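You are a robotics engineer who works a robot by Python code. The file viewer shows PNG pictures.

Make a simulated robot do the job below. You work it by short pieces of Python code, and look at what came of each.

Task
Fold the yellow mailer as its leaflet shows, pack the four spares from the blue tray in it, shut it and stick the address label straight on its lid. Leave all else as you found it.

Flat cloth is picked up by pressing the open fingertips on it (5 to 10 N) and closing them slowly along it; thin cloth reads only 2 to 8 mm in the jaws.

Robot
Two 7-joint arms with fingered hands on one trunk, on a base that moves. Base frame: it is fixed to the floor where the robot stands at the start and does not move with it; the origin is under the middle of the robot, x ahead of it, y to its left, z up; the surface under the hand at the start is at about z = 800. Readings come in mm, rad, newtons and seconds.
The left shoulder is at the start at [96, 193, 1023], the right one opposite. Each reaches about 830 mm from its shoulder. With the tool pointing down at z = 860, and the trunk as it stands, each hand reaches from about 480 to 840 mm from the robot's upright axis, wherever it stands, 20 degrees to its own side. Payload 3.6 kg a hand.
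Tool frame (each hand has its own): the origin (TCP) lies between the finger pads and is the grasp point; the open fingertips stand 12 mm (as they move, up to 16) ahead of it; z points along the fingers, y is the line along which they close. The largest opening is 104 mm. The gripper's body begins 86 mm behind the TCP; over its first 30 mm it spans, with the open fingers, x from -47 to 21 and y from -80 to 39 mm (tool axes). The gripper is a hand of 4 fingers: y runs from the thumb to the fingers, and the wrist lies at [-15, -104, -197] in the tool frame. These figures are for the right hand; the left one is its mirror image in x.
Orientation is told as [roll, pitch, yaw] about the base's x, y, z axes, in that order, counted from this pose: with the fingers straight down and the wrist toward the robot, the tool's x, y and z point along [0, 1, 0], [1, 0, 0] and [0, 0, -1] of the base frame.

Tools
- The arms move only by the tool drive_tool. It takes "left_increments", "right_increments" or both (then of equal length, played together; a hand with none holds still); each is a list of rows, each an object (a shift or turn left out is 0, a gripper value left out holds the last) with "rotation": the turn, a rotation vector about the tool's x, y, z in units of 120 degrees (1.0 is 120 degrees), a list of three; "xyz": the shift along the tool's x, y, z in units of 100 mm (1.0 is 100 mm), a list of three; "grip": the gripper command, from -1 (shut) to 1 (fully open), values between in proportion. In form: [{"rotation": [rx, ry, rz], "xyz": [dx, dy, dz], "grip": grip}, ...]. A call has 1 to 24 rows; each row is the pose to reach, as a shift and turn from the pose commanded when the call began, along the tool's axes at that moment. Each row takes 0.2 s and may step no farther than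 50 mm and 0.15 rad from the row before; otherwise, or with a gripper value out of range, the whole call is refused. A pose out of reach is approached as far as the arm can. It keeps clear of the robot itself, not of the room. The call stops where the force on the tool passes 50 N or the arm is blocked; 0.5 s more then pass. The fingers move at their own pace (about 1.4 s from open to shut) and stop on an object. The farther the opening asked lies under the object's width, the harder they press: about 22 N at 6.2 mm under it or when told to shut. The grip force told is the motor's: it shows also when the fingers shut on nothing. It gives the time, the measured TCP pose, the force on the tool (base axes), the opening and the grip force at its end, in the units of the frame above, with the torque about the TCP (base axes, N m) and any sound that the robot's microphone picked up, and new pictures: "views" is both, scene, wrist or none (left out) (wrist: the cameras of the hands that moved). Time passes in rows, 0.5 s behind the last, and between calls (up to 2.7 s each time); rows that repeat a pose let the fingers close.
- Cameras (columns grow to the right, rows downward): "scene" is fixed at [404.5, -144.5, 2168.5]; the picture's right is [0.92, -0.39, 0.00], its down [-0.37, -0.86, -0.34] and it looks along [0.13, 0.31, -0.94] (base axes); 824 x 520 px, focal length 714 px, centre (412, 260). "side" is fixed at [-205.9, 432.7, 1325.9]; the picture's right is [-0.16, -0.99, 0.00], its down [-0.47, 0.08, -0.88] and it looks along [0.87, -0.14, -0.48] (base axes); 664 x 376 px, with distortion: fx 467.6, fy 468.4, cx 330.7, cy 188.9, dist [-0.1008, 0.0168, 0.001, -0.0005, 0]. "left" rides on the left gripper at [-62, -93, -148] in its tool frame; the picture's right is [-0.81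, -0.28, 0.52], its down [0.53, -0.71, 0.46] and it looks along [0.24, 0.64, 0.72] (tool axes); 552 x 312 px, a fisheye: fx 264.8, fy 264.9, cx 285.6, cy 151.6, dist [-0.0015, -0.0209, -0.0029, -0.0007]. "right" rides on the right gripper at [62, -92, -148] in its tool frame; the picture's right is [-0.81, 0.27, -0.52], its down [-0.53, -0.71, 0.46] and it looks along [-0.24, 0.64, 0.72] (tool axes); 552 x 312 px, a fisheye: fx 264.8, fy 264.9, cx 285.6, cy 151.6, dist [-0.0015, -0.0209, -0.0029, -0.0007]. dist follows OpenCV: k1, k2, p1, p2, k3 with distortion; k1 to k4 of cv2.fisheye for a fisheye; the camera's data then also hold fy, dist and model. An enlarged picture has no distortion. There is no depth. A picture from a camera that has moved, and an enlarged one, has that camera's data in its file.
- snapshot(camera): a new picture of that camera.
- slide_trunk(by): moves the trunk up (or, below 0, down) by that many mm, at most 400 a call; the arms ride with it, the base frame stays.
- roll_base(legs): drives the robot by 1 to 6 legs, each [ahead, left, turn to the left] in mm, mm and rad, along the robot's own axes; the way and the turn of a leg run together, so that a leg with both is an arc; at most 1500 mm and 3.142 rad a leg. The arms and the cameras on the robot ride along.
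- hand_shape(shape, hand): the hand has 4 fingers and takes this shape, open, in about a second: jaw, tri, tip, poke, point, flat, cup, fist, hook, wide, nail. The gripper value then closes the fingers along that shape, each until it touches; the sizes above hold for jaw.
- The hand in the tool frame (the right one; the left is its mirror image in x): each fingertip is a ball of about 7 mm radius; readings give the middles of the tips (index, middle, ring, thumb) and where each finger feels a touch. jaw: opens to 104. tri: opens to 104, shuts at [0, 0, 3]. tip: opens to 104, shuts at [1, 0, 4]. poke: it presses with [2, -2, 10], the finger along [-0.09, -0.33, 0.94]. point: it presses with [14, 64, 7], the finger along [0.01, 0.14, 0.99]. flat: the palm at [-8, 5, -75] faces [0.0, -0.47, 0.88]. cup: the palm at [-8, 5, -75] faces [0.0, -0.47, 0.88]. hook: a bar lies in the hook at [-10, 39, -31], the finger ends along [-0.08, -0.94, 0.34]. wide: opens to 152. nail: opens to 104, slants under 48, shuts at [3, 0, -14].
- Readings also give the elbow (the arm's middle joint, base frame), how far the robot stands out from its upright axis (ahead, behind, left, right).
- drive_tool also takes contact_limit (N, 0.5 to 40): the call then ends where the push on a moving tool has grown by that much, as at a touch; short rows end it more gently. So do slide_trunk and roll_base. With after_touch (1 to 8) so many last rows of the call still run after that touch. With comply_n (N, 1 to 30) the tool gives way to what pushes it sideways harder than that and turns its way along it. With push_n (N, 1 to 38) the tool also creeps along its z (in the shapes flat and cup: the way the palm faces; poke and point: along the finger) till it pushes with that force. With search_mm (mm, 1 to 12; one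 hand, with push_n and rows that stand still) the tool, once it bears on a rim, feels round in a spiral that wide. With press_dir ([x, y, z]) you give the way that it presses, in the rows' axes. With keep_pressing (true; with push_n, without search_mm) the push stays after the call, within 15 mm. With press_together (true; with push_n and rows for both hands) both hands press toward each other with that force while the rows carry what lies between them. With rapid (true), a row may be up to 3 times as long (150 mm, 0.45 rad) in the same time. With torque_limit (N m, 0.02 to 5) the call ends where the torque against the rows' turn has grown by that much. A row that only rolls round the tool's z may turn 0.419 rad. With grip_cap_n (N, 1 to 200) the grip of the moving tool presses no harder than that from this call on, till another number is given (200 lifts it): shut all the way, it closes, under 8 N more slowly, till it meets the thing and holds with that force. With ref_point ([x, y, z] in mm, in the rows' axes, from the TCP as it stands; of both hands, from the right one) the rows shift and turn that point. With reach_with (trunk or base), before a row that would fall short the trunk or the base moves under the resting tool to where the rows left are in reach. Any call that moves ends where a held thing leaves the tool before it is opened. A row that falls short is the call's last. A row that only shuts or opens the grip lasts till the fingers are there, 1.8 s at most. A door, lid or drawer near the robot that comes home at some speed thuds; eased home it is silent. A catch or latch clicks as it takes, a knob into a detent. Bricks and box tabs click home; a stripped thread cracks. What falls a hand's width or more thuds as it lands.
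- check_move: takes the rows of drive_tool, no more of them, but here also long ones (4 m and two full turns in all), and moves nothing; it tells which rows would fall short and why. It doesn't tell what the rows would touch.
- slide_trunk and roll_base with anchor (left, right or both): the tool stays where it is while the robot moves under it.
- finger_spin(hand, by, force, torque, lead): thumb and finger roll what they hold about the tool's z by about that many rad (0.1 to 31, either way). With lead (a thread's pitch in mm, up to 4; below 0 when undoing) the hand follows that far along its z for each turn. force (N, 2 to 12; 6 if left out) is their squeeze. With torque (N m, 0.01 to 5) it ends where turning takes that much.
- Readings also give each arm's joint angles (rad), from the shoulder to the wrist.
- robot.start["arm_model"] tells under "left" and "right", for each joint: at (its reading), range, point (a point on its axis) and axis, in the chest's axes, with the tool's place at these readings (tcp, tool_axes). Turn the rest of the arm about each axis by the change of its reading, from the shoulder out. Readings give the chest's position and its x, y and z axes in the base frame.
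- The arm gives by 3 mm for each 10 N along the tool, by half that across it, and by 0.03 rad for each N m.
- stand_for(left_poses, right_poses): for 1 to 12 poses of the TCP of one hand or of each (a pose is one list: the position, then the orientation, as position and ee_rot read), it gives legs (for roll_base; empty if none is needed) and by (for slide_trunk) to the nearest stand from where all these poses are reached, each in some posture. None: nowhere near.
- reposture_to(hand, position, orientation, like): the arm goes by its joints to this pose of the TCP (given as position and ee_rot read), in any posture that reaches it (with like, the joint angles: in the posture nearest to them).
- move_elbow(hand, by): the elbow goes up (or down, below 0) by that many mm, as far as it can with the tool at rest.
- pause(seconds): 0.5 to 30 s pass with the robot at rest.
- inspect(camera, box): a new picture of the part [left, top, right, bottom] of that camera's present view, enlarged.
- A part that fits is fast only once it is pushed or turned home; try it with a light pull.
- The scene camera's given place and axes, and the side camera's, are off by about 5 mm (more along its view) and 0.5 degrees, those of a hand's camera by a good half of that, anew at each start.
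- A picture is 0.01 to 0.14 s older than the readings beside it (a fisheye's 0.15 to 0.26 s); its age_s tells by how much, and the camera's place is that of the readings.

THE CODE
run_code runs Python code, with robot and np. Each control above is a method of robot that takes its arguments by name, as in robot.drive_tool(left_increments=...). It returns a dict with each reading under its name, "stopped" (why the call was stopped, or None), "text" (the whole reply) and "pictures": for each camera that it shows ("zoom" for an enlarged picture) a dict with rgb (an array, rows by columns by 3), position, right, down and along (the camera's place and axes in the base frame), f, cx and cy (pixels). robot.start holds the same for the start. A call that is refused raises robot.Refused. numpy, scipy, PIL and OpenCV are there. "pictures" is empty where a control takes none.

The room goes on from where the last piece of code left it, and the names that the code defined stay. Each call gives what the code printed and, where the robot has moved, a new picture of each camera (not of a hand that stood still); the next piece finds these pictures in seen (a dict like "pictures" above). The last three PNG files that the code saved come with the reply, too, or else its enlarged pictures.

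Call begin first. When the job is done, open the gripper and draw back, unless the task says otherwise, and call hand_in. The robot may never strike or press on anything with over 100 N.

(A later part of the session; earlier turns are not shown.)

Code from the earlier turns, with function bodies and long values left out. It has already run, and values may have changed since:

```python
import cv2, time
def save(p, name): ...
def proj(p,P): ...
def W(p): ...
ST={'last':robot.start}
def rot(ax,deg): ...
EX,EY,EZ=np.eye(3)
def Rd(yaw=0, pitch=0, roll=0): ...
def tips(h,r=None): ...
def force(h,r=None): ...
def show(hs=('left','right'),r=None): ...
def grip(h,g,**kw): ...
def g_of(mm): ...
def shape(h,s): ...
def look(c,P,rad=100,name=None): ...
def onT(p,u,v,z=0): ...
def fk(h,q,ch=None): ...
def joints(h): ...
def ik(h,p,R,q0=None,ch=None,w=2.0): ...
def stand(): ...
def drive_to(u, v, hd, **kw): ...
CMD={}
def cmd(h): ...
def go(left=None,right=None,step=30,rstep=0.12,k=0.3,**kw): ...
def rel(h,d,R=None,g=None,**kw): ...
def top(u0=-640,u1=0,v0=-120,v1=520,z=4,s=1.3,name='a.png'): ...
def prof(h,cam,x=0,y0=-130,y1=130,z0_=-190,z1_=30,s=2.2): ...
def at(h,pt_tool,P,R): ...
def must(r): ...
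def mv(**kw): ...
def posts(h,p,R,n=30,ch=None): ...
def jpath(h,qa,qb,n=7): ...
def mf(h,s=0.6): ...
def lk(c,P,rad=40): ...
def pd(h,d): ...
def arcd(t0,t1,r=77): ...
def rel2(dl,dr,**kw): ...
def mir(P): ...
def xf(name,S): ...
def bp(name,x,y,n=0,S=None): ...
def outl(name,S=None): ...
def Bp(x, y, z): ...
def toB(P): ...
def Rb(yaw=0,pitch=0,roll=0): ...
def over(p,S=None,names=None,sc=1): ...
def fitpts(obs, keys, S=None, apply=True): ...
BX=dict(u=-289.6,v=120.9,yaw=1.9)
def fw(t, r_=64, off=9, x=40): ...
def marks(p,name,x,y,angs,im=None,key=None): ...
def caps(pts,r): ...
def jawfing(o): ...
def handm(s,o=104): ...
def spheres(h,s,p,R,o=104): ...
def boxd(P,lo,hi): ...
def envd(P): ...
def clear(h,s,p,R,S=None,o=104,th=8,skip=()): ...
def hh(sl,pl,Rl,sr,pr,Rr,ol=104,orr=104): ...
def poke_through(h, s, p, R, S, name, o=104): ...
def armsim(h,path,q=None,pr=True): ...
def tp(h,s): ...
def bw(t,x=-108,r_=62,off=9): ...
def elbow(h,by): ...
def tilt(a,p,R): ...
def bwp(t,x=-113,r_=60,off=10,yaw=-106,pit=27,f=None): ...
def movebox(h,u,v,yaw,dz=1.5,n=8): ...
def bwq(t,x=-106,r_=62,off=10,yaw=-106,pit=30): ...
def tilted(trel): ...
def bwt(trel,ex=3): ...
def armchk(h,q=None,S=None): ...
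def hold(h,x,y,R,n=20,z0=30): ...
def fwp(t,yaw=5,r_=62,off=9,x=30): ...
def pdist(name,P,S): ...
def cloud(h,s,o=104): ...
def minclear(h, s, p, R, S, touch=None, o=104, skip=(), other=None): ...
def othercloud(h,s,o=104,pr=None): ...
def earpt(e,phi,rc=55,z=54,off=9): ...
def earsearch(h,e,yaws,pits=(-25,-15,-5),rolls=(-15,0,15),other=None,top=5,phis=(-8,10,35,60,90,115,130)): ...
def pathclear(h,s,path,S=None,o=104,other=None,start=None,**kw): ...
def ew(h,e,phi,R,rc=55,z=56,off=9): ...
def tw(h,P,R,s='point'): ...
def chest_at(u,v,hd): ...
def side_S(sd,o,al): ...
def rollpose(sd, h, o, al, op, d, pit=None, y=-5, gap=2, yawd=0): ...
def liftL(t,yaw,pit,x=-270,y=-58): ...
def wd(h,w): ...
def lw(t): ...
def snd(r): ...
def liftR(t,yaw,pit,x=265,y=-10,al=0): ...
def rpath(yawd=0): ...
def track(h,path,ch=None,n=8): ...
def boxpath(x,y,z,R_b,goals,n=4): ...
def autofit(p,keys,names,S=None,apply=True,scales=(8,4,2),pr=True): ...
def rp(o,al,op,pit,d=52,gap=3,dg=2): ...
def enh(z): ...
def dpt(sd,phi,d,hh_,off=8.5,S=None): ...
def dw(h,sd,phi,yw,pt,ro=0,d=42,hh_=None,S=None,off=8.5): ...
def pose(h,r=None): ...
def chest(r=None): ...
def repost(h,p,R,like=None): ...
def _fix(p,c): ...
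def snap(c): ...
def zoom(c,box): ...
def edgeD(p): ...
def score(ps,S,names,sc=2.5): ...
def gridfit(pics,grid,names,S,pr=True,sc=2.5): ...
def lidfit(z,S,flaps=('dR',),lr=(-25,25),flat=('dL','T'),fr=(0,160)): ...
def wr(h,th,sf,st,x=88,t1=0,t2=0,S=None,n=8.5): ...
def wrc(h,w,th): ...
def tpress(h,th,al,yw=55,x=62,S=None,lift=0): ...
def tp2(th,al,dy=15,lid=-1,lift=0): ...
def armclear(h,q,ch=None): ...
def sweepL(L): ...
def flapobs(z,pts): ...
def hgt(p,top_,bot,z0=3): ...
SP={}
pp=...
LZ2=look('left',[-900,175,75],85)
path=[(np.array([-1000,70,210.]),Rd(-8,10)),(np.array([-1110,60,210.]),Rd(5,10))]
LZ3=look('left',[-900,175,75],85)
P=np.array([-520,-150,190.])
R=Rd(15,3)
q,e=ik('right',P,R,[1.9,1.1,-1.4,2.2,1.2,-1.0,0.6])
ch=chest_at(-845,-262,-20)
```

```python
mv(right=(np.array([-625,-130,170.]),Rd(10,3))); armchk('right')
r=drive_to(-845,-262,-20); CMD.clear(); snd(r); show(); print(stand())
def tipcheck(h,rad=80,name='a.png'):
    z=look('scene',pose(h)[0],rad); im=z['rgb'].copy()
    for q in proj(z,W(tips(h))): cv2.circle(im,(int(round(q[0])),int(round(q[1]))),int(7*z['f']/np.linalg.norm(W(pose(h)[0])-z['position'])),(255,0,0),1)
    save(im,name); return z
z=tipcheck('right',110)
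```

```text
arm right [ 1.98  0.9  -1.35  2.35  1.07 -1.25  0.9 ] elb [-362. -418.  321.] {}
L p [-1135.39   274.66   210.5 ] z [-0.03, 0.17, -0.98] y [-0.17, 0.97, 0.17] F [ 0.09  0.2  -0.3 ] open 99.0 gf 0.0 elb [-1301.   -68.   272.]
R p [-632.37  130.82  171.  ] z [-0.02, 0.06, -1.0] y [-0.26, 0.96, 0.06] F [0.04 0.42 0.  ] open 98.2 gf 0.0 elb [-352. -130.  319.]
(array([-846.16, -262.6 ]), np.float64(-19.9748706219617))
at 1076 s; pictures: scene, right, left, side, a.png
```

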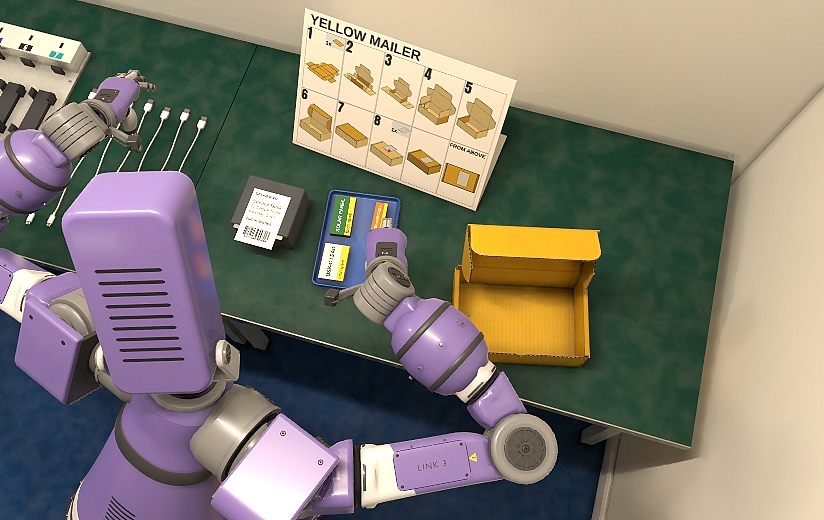

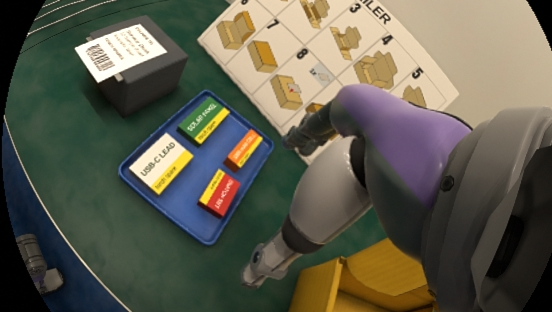

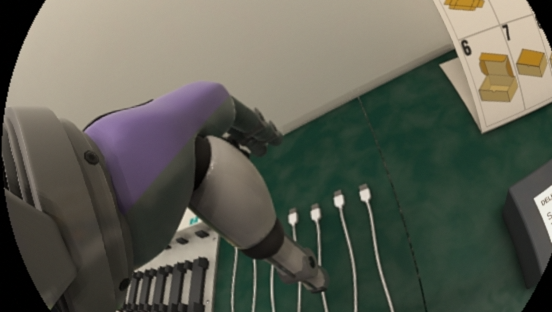

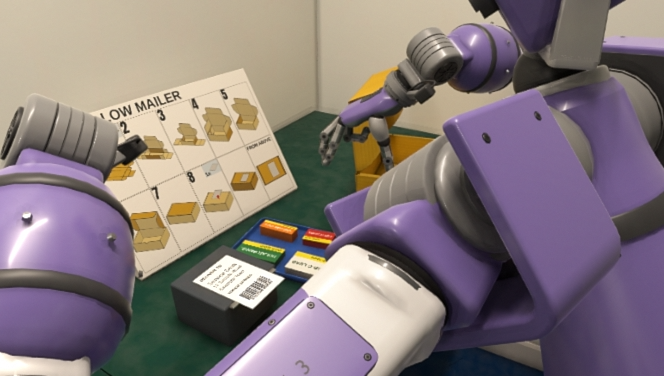

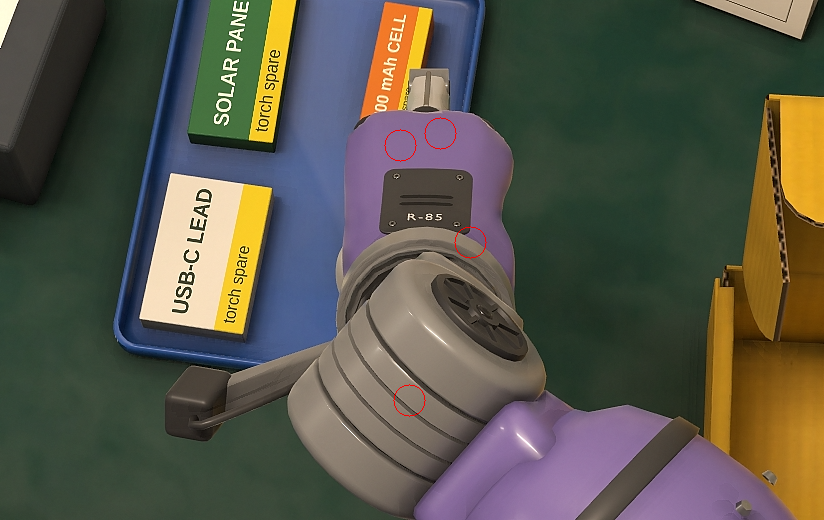

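```python
def spc(k,z=None):
    s=SP[k]; Q=rot(EZ,s['yaw']); return np.array([np.r_[s['c'],3+s['h'] if z is None else z]+Q@[a*s['Wd']/2,b*s['L']/2,0] for a,b in ((-1,1),(1,1),(1,-1),(-1,-1))])
def spover(z,keys=None,h='right'):
    im=z['rgb'].copy()
    for k in keys or SP:
        q=proj(z,W(spc(k))); cv2.polylines(im,[np.round(q*8).astype(np.int32)],True,(255,0,255),1,cv2.LINE_AA,3)
    if h:
        for P in tips(h):
            q=proj(z,W(P))[0]; cv2.circle(im,(int(round(q[0])),int(round(q[1]))),int(7*z['f']/np.linalg.norm(W(P)-z['position'])),(0,255,255),1)
    return im
def gp(k,z,dv=0,du=0,pit=0):
    s=SP[k]; R=Rd(s['yaw'],pit); Q=rot(EZ,s['yaw'])
    return (at('right',[-1.5,0,3],np.r_[s['c'],z]+Q@[du,dv,0],R),R)
mv(right=gp('red',60)+(g_of(68),)); show('right'); print(ST['last']['right_fingertips'])
z=look('right',np.r_[SP['red']['c'],30]+[-25,10,0],95); save(spover(z),'a.png')
z2=look('side',np.r_[SP['red']['c'],30]+[-25,10,0],70); save(spover(z2),'b.png')
```

```text
R p [-674.53  186.63   63.5 ] z [-0.0, -0.0, -1.0] y [-0.23, 0.97, 0.0] F [-0.64 -0.01 -0.3 ] open 68.4 gf 0.0 elb [-398.  -69.  264.]
[[8.6, 41.7, 4.0], [-9.2, 39.8, 4.2], [-24.7, -6.7, -55.6], [-0.3, -40.4, 2.8]]
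at 1077 s; pictures: scene, right, side, a.png, b.png
```

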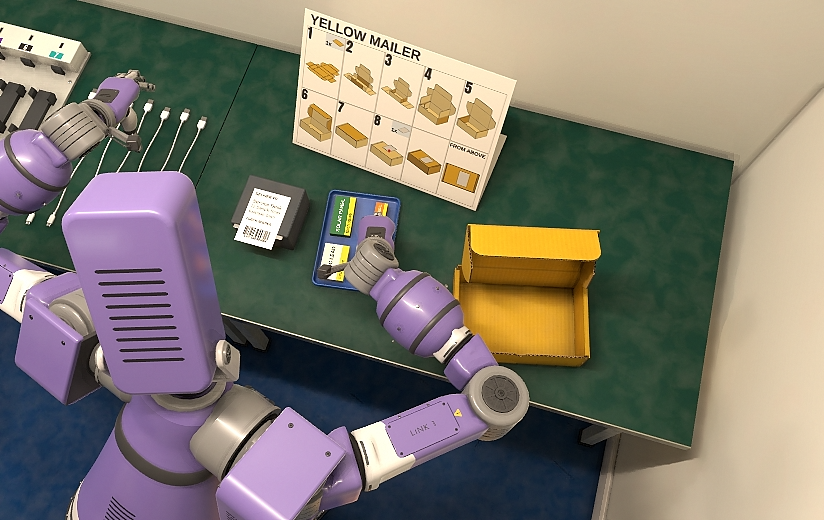

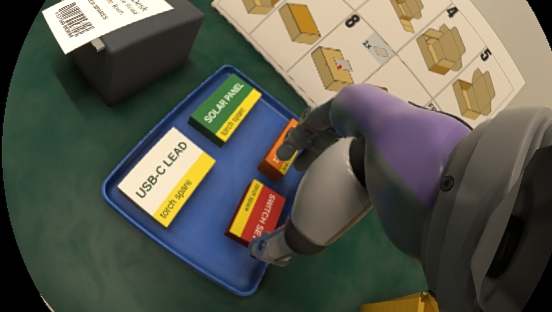

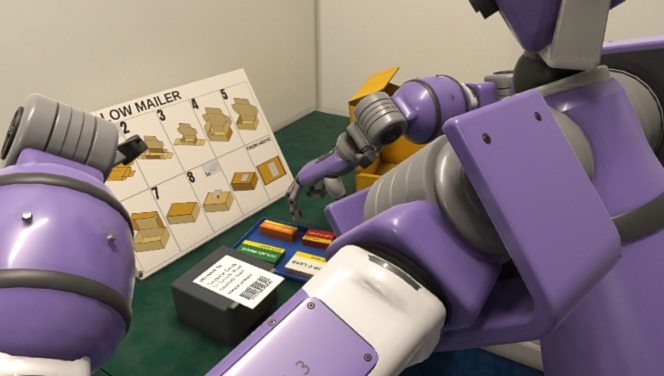

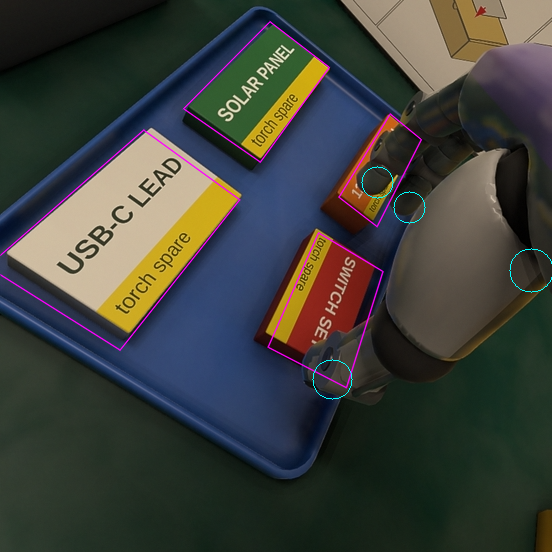

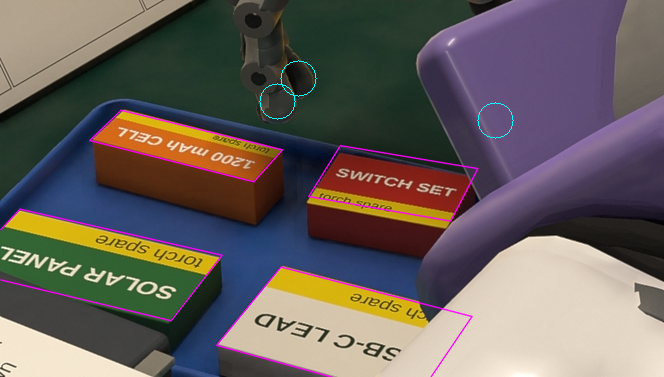

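```python
def gp(k,z,dv=0,du=0,pit=0):
    s=SP[k]; R=Rd(s['yaw'],pit); Q=rot(EZ,s['yaw'])
    return (at('right',[0,0,3],np.r_[s['c'],z]+Q@[du,dv,0],R),R)
mv(right=gp('red',36,dv=-2,du=-1)); 
r=go(right=gp('red',13.5,dv=-2,du=-1),step=4,contact_limit=2.5); show('right')
z=look('right',np.r_[SP['red']['c'],15],65); save(spover(z),'a.png')
```

```text
STOPPED: stopped in row 6 (right hand): the force on the tool changed by as much as was asked; the commanded pose now lies on the row's line, as far along as the tool got
R p [-672.16  186.88   24.1 ] z [-0.0, 0.0, -1.0] y [-0.23, 0.97, 0.0] F [-0.92  0.02  0.5 ] open 69.6 gf 0.1 elb [-399.  -76.  237.]
  > right_touch: [-, [-9.0, 56.0, -2.0], -, -]
at 1080 s; pictures: scene, right, side, a.png
```

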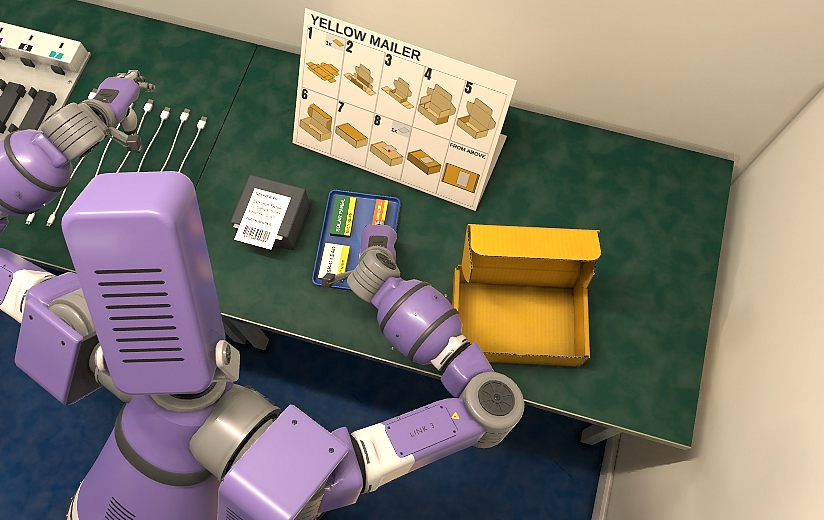

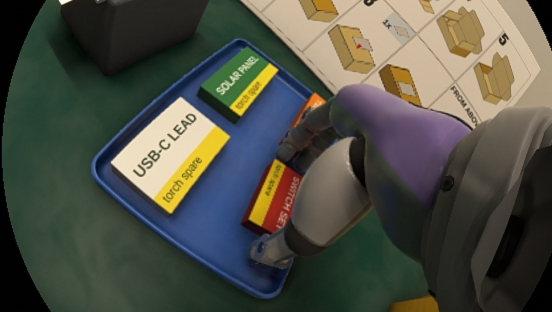

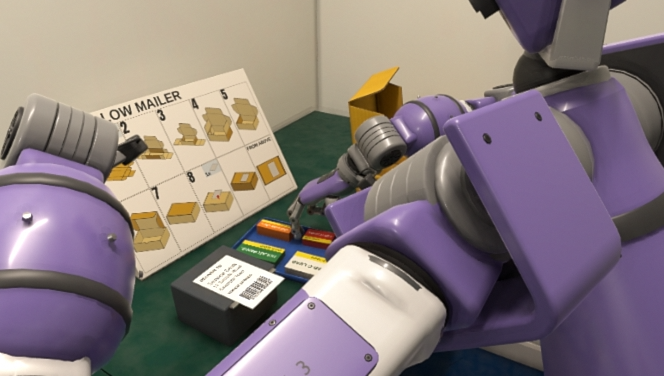

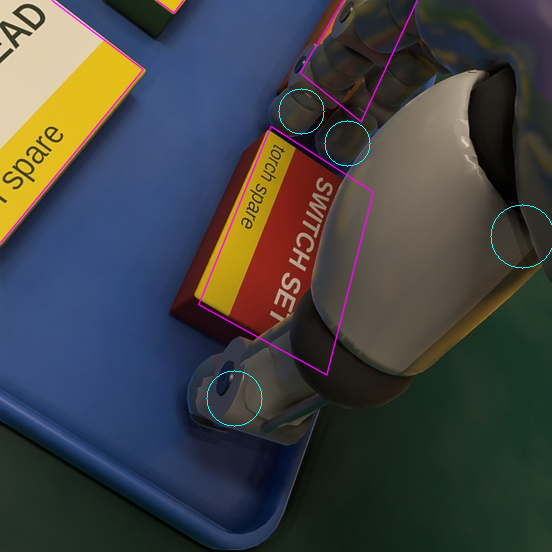

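```python
r=go(right=[gp('red',22,dv=-6,du=-1),gp('red',14,dv=-6,du=-1)],step=3,contact_limit=2.5); show('right')
p,R=cmd('right')
r=go(right=[(p,R,g_of(60)),(p+R[:,1]*2,R,g_of(52)),(p+R[:,1]*3,R,-1)],step=2,grip_cap_n=10); r=grip('right',-1); show('right'); snd(r)
r=rel('right',[0,0,40],step=10); show('right'); print(mf('right'))
z=look('right',pose('right')[0],70); save(z,'a.png')
```

```text
R p [-667.57  180.95   16.  ] z [0.0, -0.01, -1.0] y [-0.23, 0.97, -0.01] F [-0.22  0.59  1.7 ] open 69.9 gf 0.0 elb [-401.  -82.  239.]
  > right_touch: [-, [-11.8, 40.6, 11.4], -, -]
R p [-668.    185.11   14.4 ] z [-0.0, -0.0, -1.0] y [-0.23, 0.97, -0.0] F [-0.13  0.15  1.7 ] open 51.5 gf 9.4 elb [-401.  -80.  237.]
  > right_touch: [[8.9, 30.0, 5.2], [-9.2, 30.7, 6.1], -, [0.3, -26.7, 3.2]]
R p [-669.76  183.94   55.1 ] z [0.0, -0.01, -1.0] y [-0.23, 0.97, -0.01] F [-0.09 -0.2   0.1 ] open 51.3 gf 10.1 elb [-398.  -76.  254.]
  > right_touch: [[9.8, 28.6, 2.6], [-7.9, 29.8, 3.7], -, [1.1, -26.6, 3.1]]
[ 1.03  0.32 -0.7 ]
at 1085 s; pictures: scene, right, side, a.png
```

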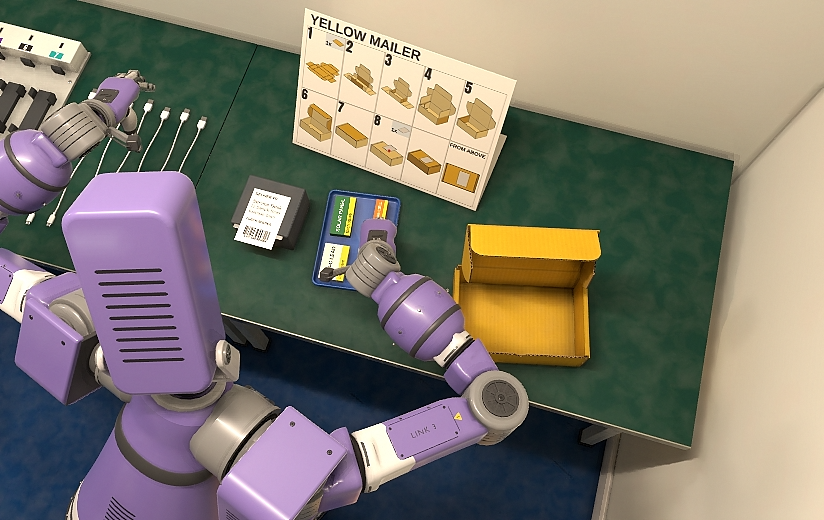

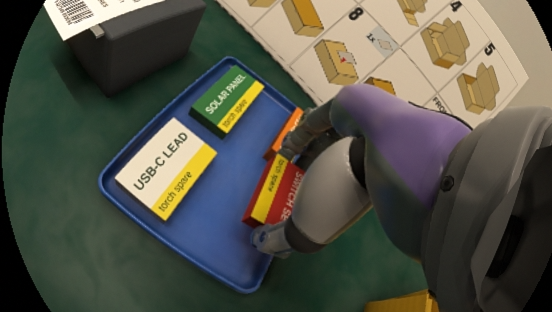

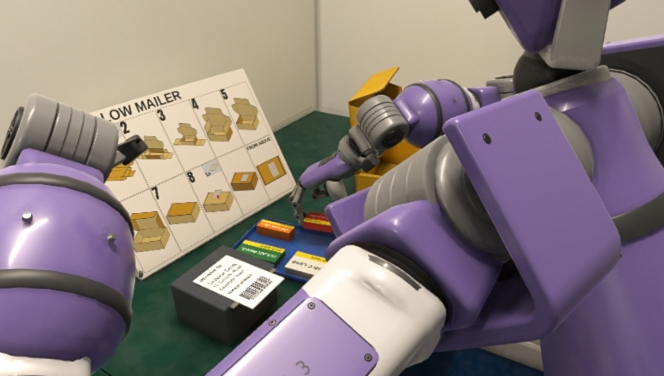

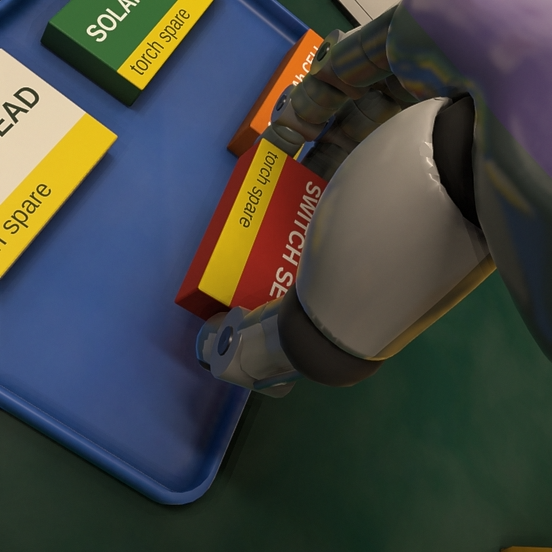

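```python
def place(x,y,o,zrel):
    R=Rb(); p,R0_=cmd('right')
    path=[(np.r_[p[:2],118]+[10,-25,0],R0_),(Bp(-160,-75,120),R),(Bp(x,-55,116),R),(Bp(x,y,108),R),(Bp(x,y,zrel+12),R)]
    print(pathclear('right','jaw',path,o=o))
    mv(right=path[:4],step=25); must(go(right=path[4],step=12,contact_limit=3))
    r=go(right=(Bp(x,y,zrel-4),R),step=2,contact_limit=2); show('right'); snd(r)
def release(o):
    r=grip('right',g_of(o)); snd(r); CMD['right']=None; p,R=pose('right'); b=toB(p)
    r=go(right=(Bp(b[0],b[1],108),R),step=15,contact_limit=3); show('right'); snd(r); must(r)
    mv(right=(Bp(b[0],-55,118),R))
place(-41,-3,56,13.4)
z=look('right',pose('right')[0],90); save(z,'a.png')
```

```text
(10.0, 'middle', 'tray', 0, 68)
STOPPED: stopped in row 7 (right hand): the force on the tool changed by as much as was asked; the commanded pose now lies on the row's line, as far along as the tool got
R p [-407.15  129.19   15.6 ] z [-0.0, -0.0, -1.0] y [-0.23, 0.97, -0.0] F [ 1.44  0.14 -0.8 ] open 51.4 gf 9.6 elb [-329. -245.  288.]
  > right_touch: [[8.9, 29.3, 3.2], [-8.3, 29.1, 3.8], -, [1.1, -27.1, 3.4]]
   TXT ["stopped in row 7 (right hand): the force on the tool changed by as much as was asked; the commanded pose now lies on the row's line, as far along as the tool got"]
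at 1095 s; pictures: scene, right, side, a.png
```

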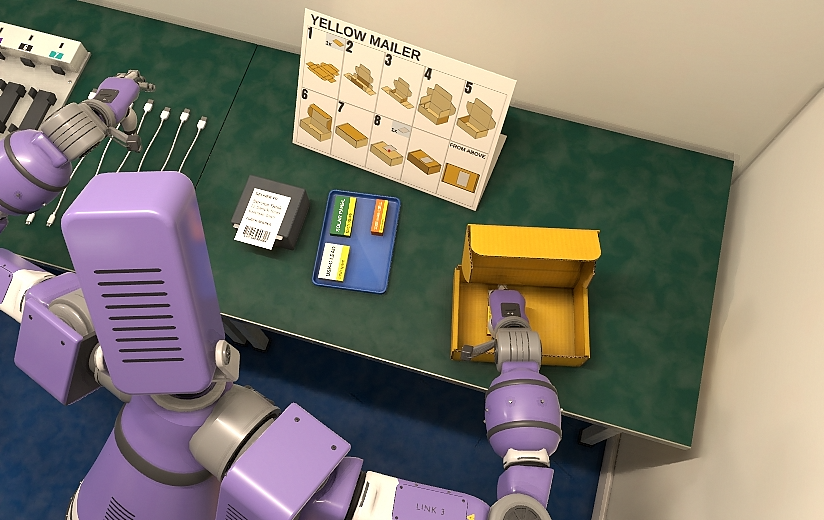

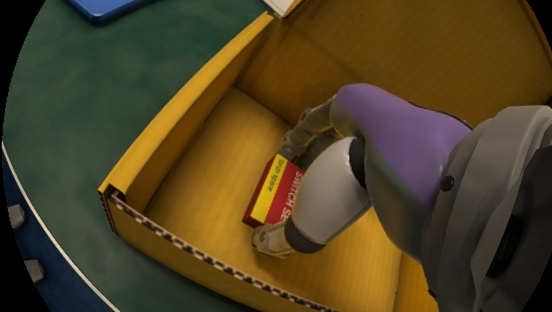

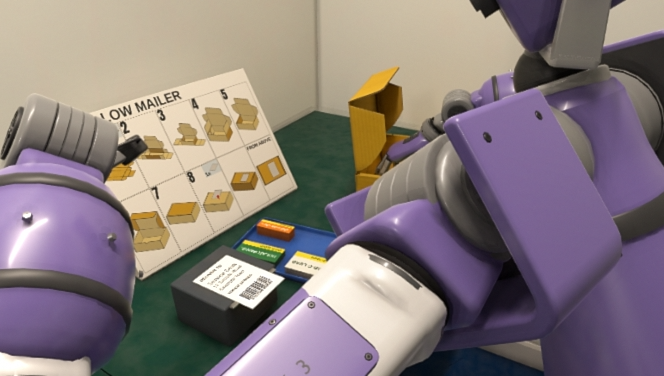

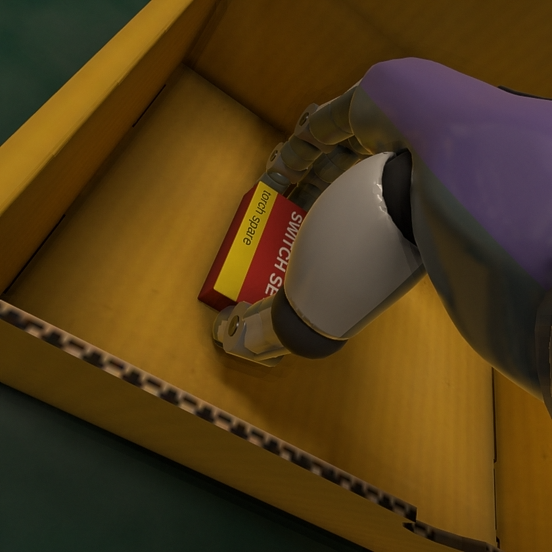

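```python
r=rel('right',[0,0,-1.5]); show('right')
release(66)
mv(right=(Bp(-130,-150,135),Rb()))
zs=look('scene',[-560,200,15],200); save(spover(zs,['green','white','orange'],None),'a.png')
zs=look('scene',[-720,222,15],135); save(spover(zs,['green','white','orange'],None),'b.png')
```

```text
R p [-407.08  129.25   15.5 ] z [-0.0, -0.0, -1.0] y [-0.23, 0.97, -0.0] F [-0.18 -0.41  2.4 ] open 51.4 gf 9.8 elb [-329. -245.  288.]
  > right_touch: [[9.7, 29.8, 4.6], [-8.2, 29.1, 3.0], -, [1.3, -28.8, 5.1]]
R p [-408.51  127.69  108.2 ] z [0.0, 0.0, -1.0] y [-0.23, 0.97, 0.0] F [ 0.19 -0.23  0.  ] open 66.5 gf 0.1 elb [-325. -255.  313.]
at 1103 s; pictures: scene, right, side, a.png, b.png
```

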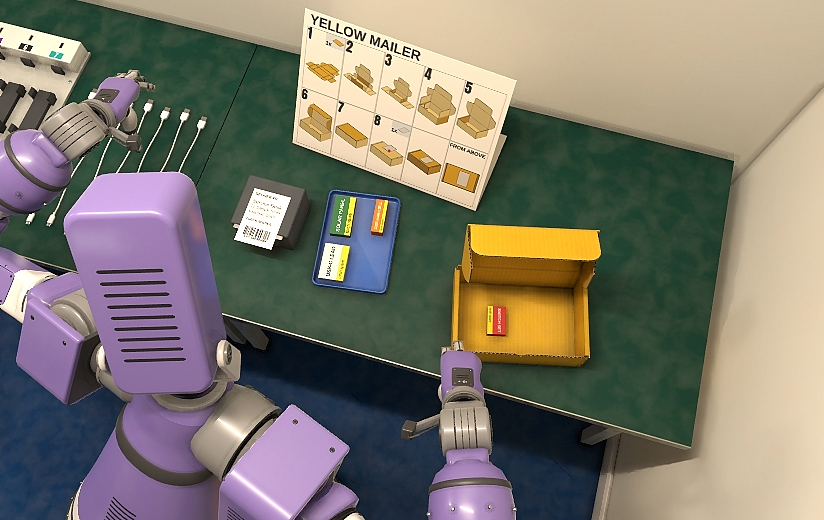

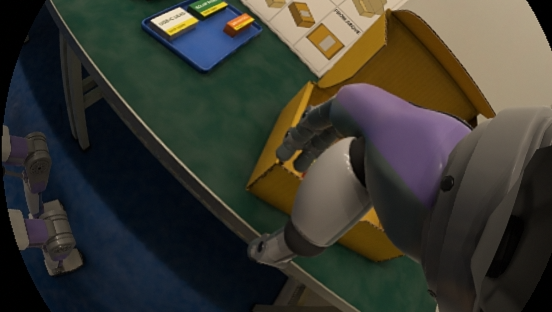

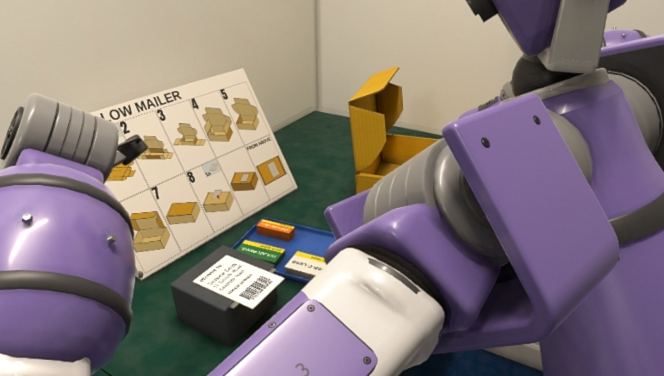

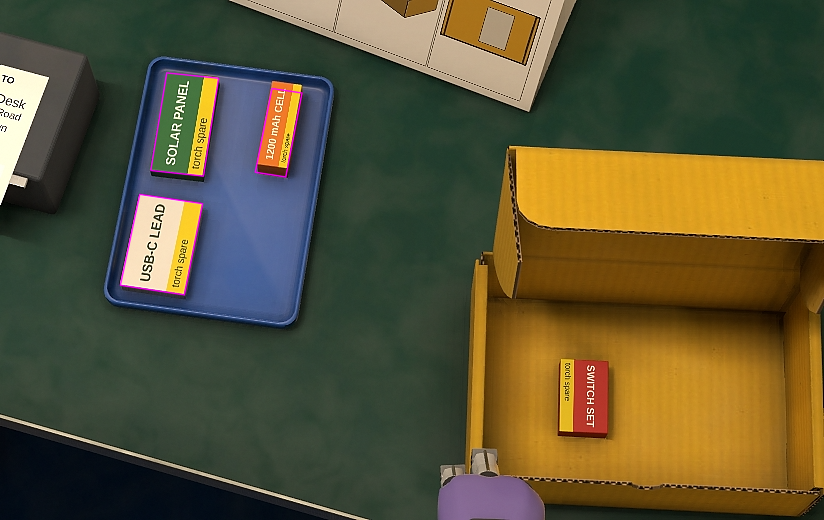

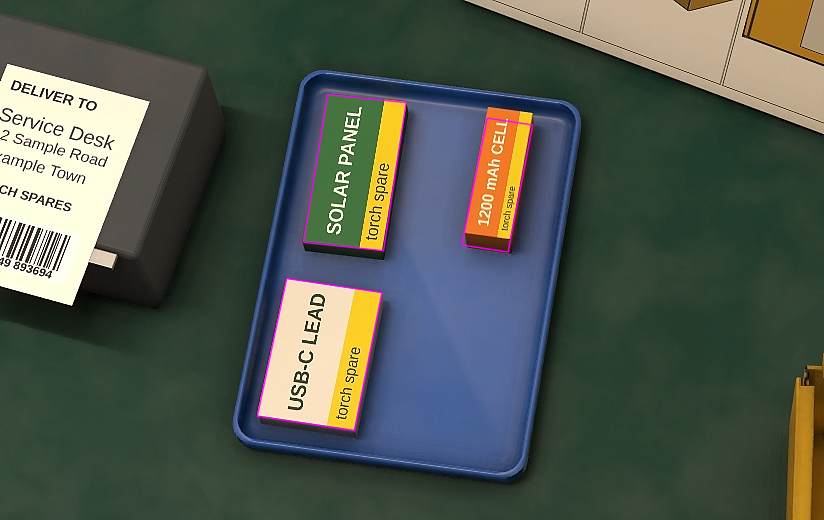

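```python
def setsp(k,z,c):
    h=SP[k]['h']; C=np.array([onT(z,*q,4+h) for q in c]); a=(C[0]-C[3]+C[1]-C[2])/2
    SP[k].update(c=C.mean(0)[:2],yaw=np.degrees(np.arctan2(-a[0],a[1]))); print(k,SP[k]['c'].round(1),round(SP[k]['yaw'],1))
setsp('orange',zs,[(488,106),(533,112),(511,237),(465,233)])
k='orange'; o=88
mv(right=[(np.array([-620,120,130.]),Rd(8),g_of(o)),gp(k,60,dv=-3.5)+(g_of(o),),gp(k,36,dv=-3.5)])
r=go(right=gp(k,22.5,dv=-3.5),step=3,contact_limit=2.5); show('right'); print(tips('right').round(0))
z=look('right',np.r_[SP[k]['c'],20],75); save(spover(z,[k]),'a.png')
z=look('side',np.r_[SP[k]['c'],20],45); save(spover(z,[k]),'b.png')
```

```text
orange [-691.   278.2] 7.6
STOPPED: out of reach
L p [-1135.43   274.24   210.7 ] z [-0.03, 0.17, -0.98] y [-0.17, 0.97, 0.17] F [0.35 0.67 0.  ] open 99.0 gf 0.1 elb [-1300.   -66.   269.]
R p [-471.89  -19.74  134.8 ] z [-0.0, 0.0, -1.0] y [-0.22, 0.97, 0.0] F [-0.8  -0.13 -1.2 ] open 88.1 gf 0.0 elb [-356. -393.  364.]
  > right hand out of reach, approached as far as the arm can: row 1 (row 1: joint 4 at its end (1 is at the shoulder); short by 9.0 mm and 0.0 rad)
Traceback (most recent call last):
  File "code205", line 6, in <module>
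    mv(right=[(np.array([-620,120,130.]),Rd(8),g_of(o)),gp(k,60,dv=-3.5)+(g_of(o),),gp(k,36,dv=-3.5)])
    ~~^^^^^^^^^^^^^^^^^^^^^^^^^^^^^^^^^^^^^^^^^^^^^^^^^^^^^^^^^^^^^^^^^^^^^^^^^^^^^^^^^^^^^^^^^^^^^^^^
  File "code20", line 6, in mv
    def mv(**kw): return must(go(**kw))
                         ~~~~^^^^^^^^^^
  File "code20", line 4, in must
    if r['stopped']: show(r=r); raise SystemExit('halt: '+str(r['stopped']))
                                ^^^^^^^^^^^^^^^^^^^^^^^^^^^^^^^^^^^^^^^^^^^^
SystemExit: halt: out of reach
at 1104 s; pictures: scene, right, side
```

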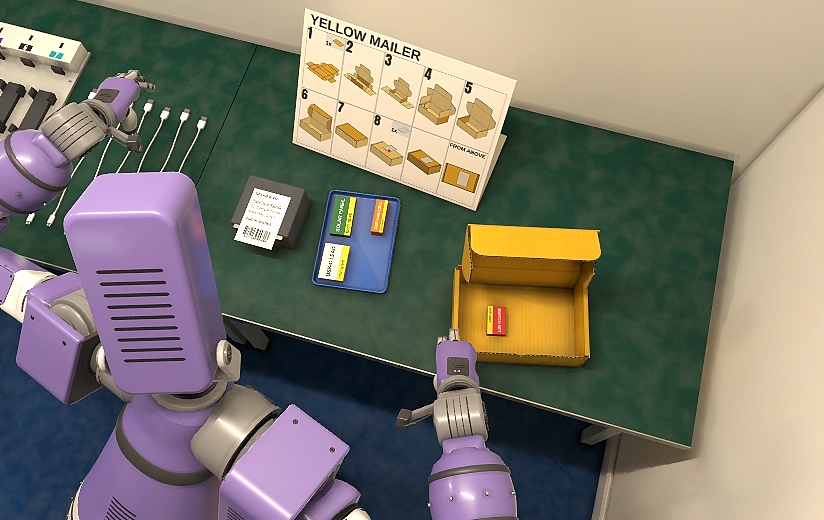

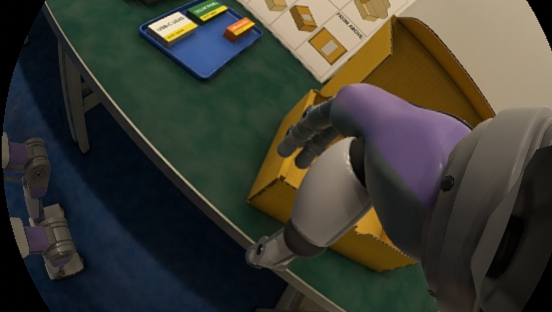

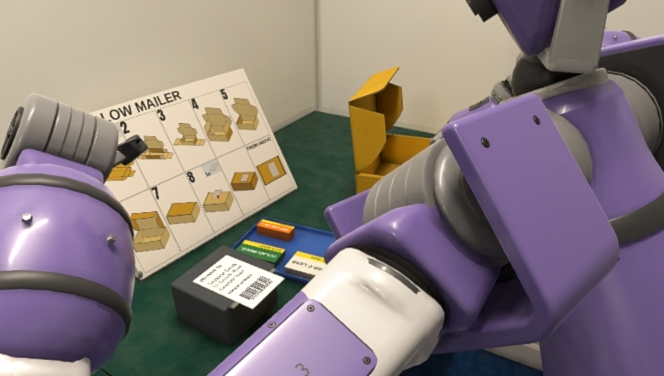

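```python
CMD.clear()
path=[(Bp(-130,-85,125),Rb()),(Bp(-190,-50,122),Rb()),(np.array([-650,170,115.]),Rd(8)),gp(k,60,dv=-3.5),gp(k,36,dv=-3.5)]
print([wd('right',w) for w in path],pathclear('right','jaw',path[:3],o=88))
mv(right=path)
r=go(right=gp(k,22.5,dv=-3.5),step=3,contact_limit=2.5); show('right'); print(tips('right').round(0))
z=look('right',np.r_[SP[k]['c'],20],75); save(spover(z,[k]),'a.png')
z=look('side',np.r_[SP[k]['c'],20],45); save(spover(z,[k]),'b.png')
```

```text
[270, 245, 327, 438, 443] (30.0, 'middle', 'oL', 7, 37)
STOPPED: stopped in row 5 (right hand): the force on the tool changed by as much as was asked; the commanded pose now lies on the row's line, as far along as the tool got
R p [-692.21  274.92   25.2 ] z [-0.0, -0.0, -1.0] y [-0.13, 0.99, -0.0] F [-0.15 -0.77  0.3 ] open 88.4 gf 0.1 elb [-457.  -25.  233.]
  > right_touch: [-, [-13.5, 52.4, 11.4], -, -]
[[-708.  325.   21.]
 [-689.  326.   20.]
 [-667.  271.   82.]
 [-685.  223.   22.]]
at 1109 s; pictures: scene, right, side, a.png, b.png
```

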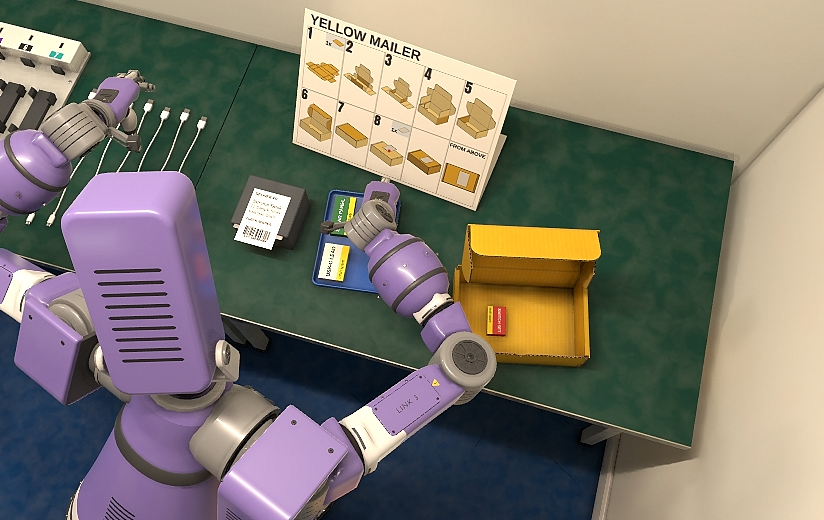

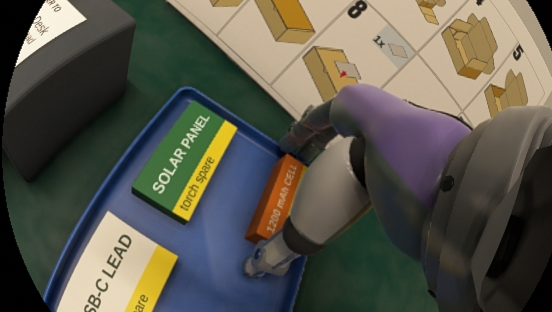

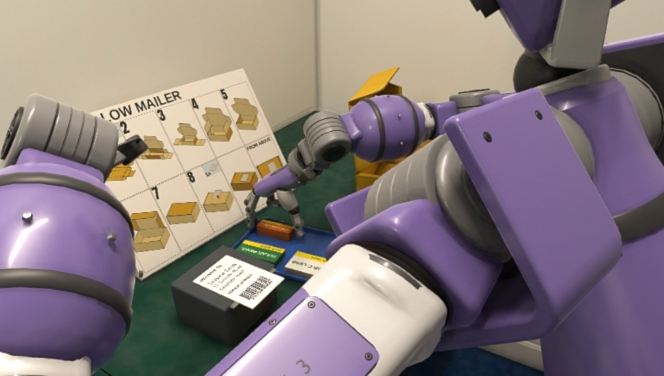

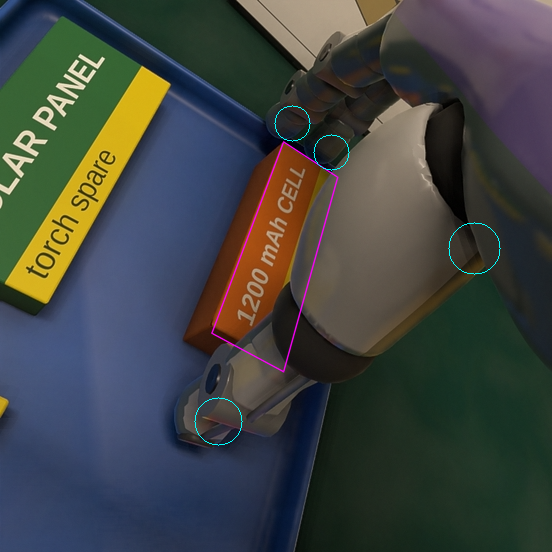

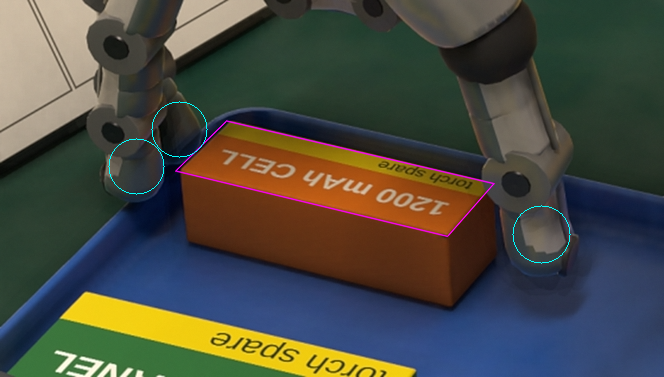

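```python
r=go(right=[gp(k,22.7,dv=-5),gp(k,22,dv=-24)],step=3,contact_limit=3); show('right')
r=go(right=gp(k,15,dv=-20),step=2,contact_limit=3); show('right')
p,R=cmd('right')
r=go(right=[(p+R[:,1]*1,R,g_of(76)),(p+R[:,1]*2,R,-1)],step=2,grip_cap_n=10); r=grip('right',-1); show('right'); snd(r)
r=rel('right',[0,0,40],step=10); show('right')
z=look('side',pose('right')[0],60); save(z,'b.png')
```

```text
R p [-687.92  252.88   24.7 ] z [-0.0, -0.0, -1.0] y [-0.13, 0.99, -0.0] F [0.76 0.49 0.  ] open 88.5 gf 0.0 elb [-444.  -37.  230.]
R p [-688.59  259.56   19.1 ] z [-0.0, -0.0, -1.0] y [-0.13, 0.99, -0.0] F [ 0.17  0.27 -0.5 ] open 88.5 gf 0.1 elb [-451.  -34.  226.]
R p [-689.48  261.92   18.2 ] z [-0.0, -0.0, -1.0] y [-0.13, 0.99, -0.0] F [-0.65 -0.15  0.6 ] open 67.3 gf 10.1 elb [-450.  -35.  226.]
  > right_touch: [[8.0, 35.2, 3.9], [-8.9, 35.6, 4.1], -, [0.5, -36.8, 2.5]]
R p [-689.82  259.97   60.5 ] z [-0.0, -0.0, -1.0] y [-0.13, 0.99, -0.0] F [-0.09 -0.2  -1.2 ] open 67.3 gf 10.3 elb [-446.  -26.  245.]
  > right_touch: [[9.2, 34.5, 3.8], [-9.1, 35.0, 3.9], -, [1.0, -36.8, 3.1]]
at 1116 s; pictures: scene, right, side, b.png
```

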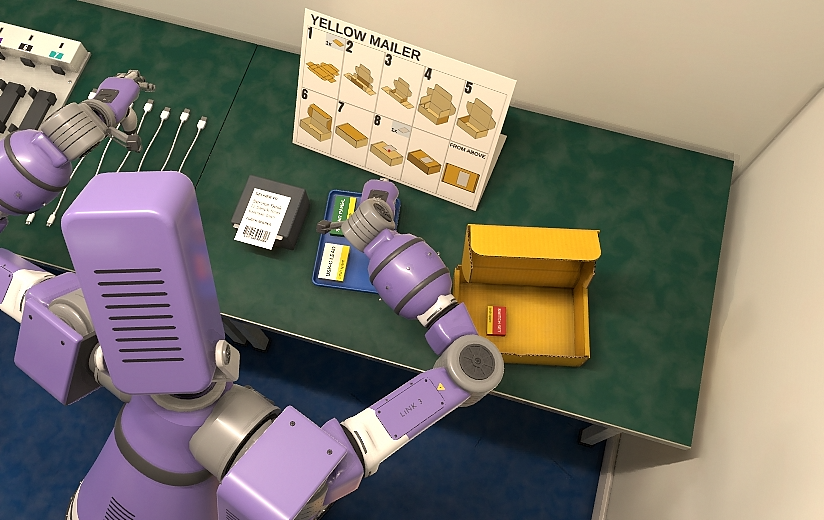

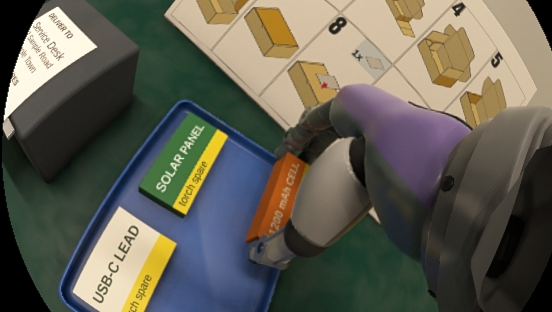

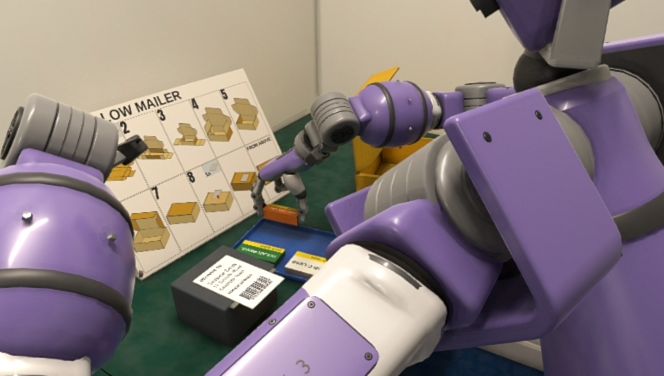

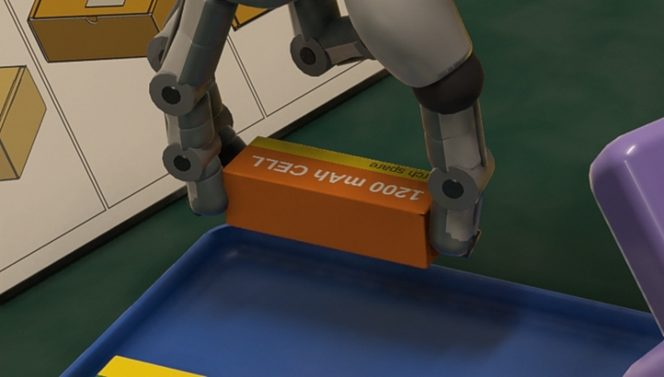

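```python
def place(x,y,o,zrel,xd=None):
    xd=x if xd is None else xd
    R=Rb(); p,R0_=cmd('right')
    path=[(np.r_[p[:2],118]+[10,-25,0],R0_),(np.array([-640,140,120.]),R),(Bp(-170,-55,120),R),(Bp(xd,-55,117),R),(Bp(xd,y,110),R),(Bp(xd,y,48),R),(Bp(x,y,44),R),(Bp(x,y,zrel+8),R)]
    print(pathclear('right','jaw',path[1:],o=o,start=path[0]),pathclear('right','jaw',path[4:],o=o,start=path[3],skip=('base',)))
    mv(right=path[:5],step=25); must(go(right=path[5:],step=12,contact_limit=3))
    r=go(right=(Bp(x,y,zrel-4),R),step=2,contact_limit=2.5); show('right'); snd(r)
    if force('right')[2]<1: r=rel('right',[0,0,-1.2]); show('right')
def release(o,xd=None):
    r=grip('right',g_of(o)); snd(r); CMD['right']=None; p,R=pose('right'); b=toB(p); xd=b[0] if xd is None else xd
    r=go(right=[(Bp(b[0],b[1],44),R),(Bp(xd,b[1],48),R),(Bp(xd,b[1],108),R)],step=15,contact_limit=3); show('right'); snd(r); must(r)
    mv(right=[(Bp(xd,-55,118),R),(Bp(-170,-55,120),R),(np.array([-620,130,125.]),R)])
place(-80,-4,72,19,xd=-64)
z=look('right',pose('right')[0],90); save(z,'a.png')
```

```text
(10.0, 'palm', 'dL', 63, 67) (10.0, 'palm', 'dL', 17, 21)
STOPPED: stopped in row 6 (right hand): the force on the tool changed by as much as was asked; the commanded pose now lies on the row's line, as far along as the tool got
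R p [-446.38  118.75   16.3 ] z [0.0, -0.0, -1.0] y [-0.22, 0.97, -0.0] F [1.17 0.31 1.1 ] open 67.6 gf 9.8 elb [-330. -248.  281.]
  > right_touch: [[9.4, 34.2, 4.1], [-8.9, 34.9, 4.4], -, [0.7, -36.6, 3.6]]
   TXT ["stopped in row 6 (right hand): the force on the tool changed by as much as was asked; the commanded pose now lies on the row's line, as far along as the tool got"]
at 1128 s; pictures: scene, right, side, a.png
```

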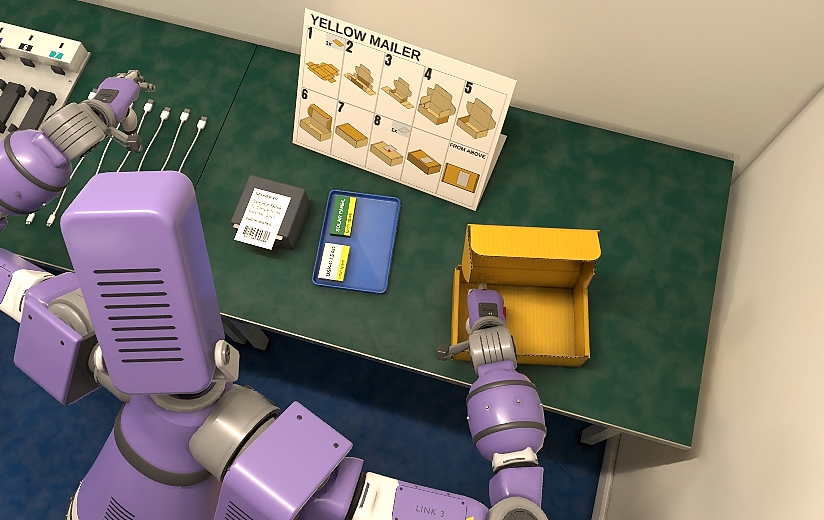

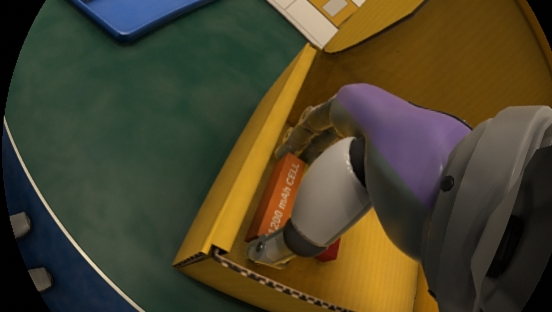

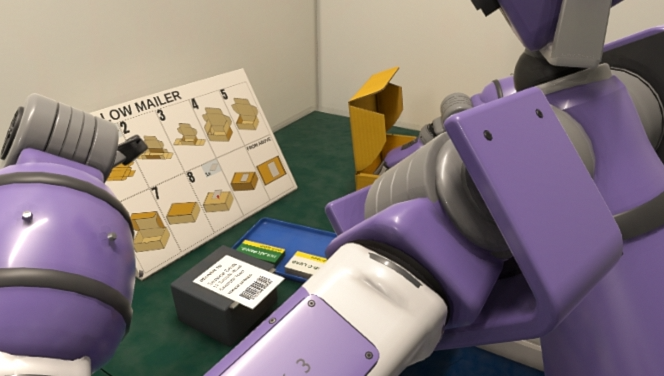

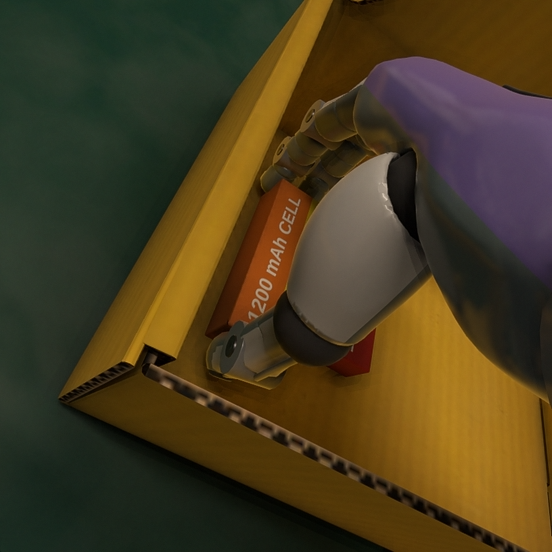

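```python
release(82,xd=-64)
shape('right','poke'); CMD['right']=None
s=SP['green']; Q=rot(EZ,s['yaw']); R=Rd(s['yaw'])
def pk(du,z,dv=0): return (at('right',tp('right','poke'),np.r_[s['c'],z]+Q@[du,dv,0],R),R)
d0=-(s['Wd']/2+9)
mv(right=[pk(d0,70),pk(d0,34)]); print(tips('right')[0],pk(d0,34)[0])
z=look('right',np.r_[s['c'],20]+[-15,0,0],70); save(spover(z,['green','white']),'a.png')
r=go(right=pk(d0,18),step=2,contact_limit=2); show('right'); print(tips('right')[0])
z=look('right',np.r_[s['c'],20]+[-15,0,0],70); save(spover(z,['green','white']),'b.png')
```

```text
R p [-431.44  121.    110.1 ] z [0.0, 0.0, -1.0] y [-0.22, 0.97, 0.0] F [-0.15 -0.13  0.8 ] open 81.9 gf 0.0 elb [-324. -256.  308.]
[-793.14  249.52   34.8 ] [-791.74  252.52   38.  ]
STOPPED: stopped in row 8 (right hand): the force on the tool changed by as much as was asked; the commanded pose now lies on the row's line, as far along as the tool got
R p [-791.76  250.77   25.3 ] z [0.0, 0.0, -1.0] y [-0.17, 0.98, 0.0] F [ 0.66 -1.91  3.4 ] open 0.1 gf 0.1 elb [-519.    5.  221.]
  > right_touch: [[5.2, 3.2, 11.5], -, -, -]
[-793.97  250.08   22.3 ]
at 1142 s; pictures: scene, right, side, a.png, b.png
```

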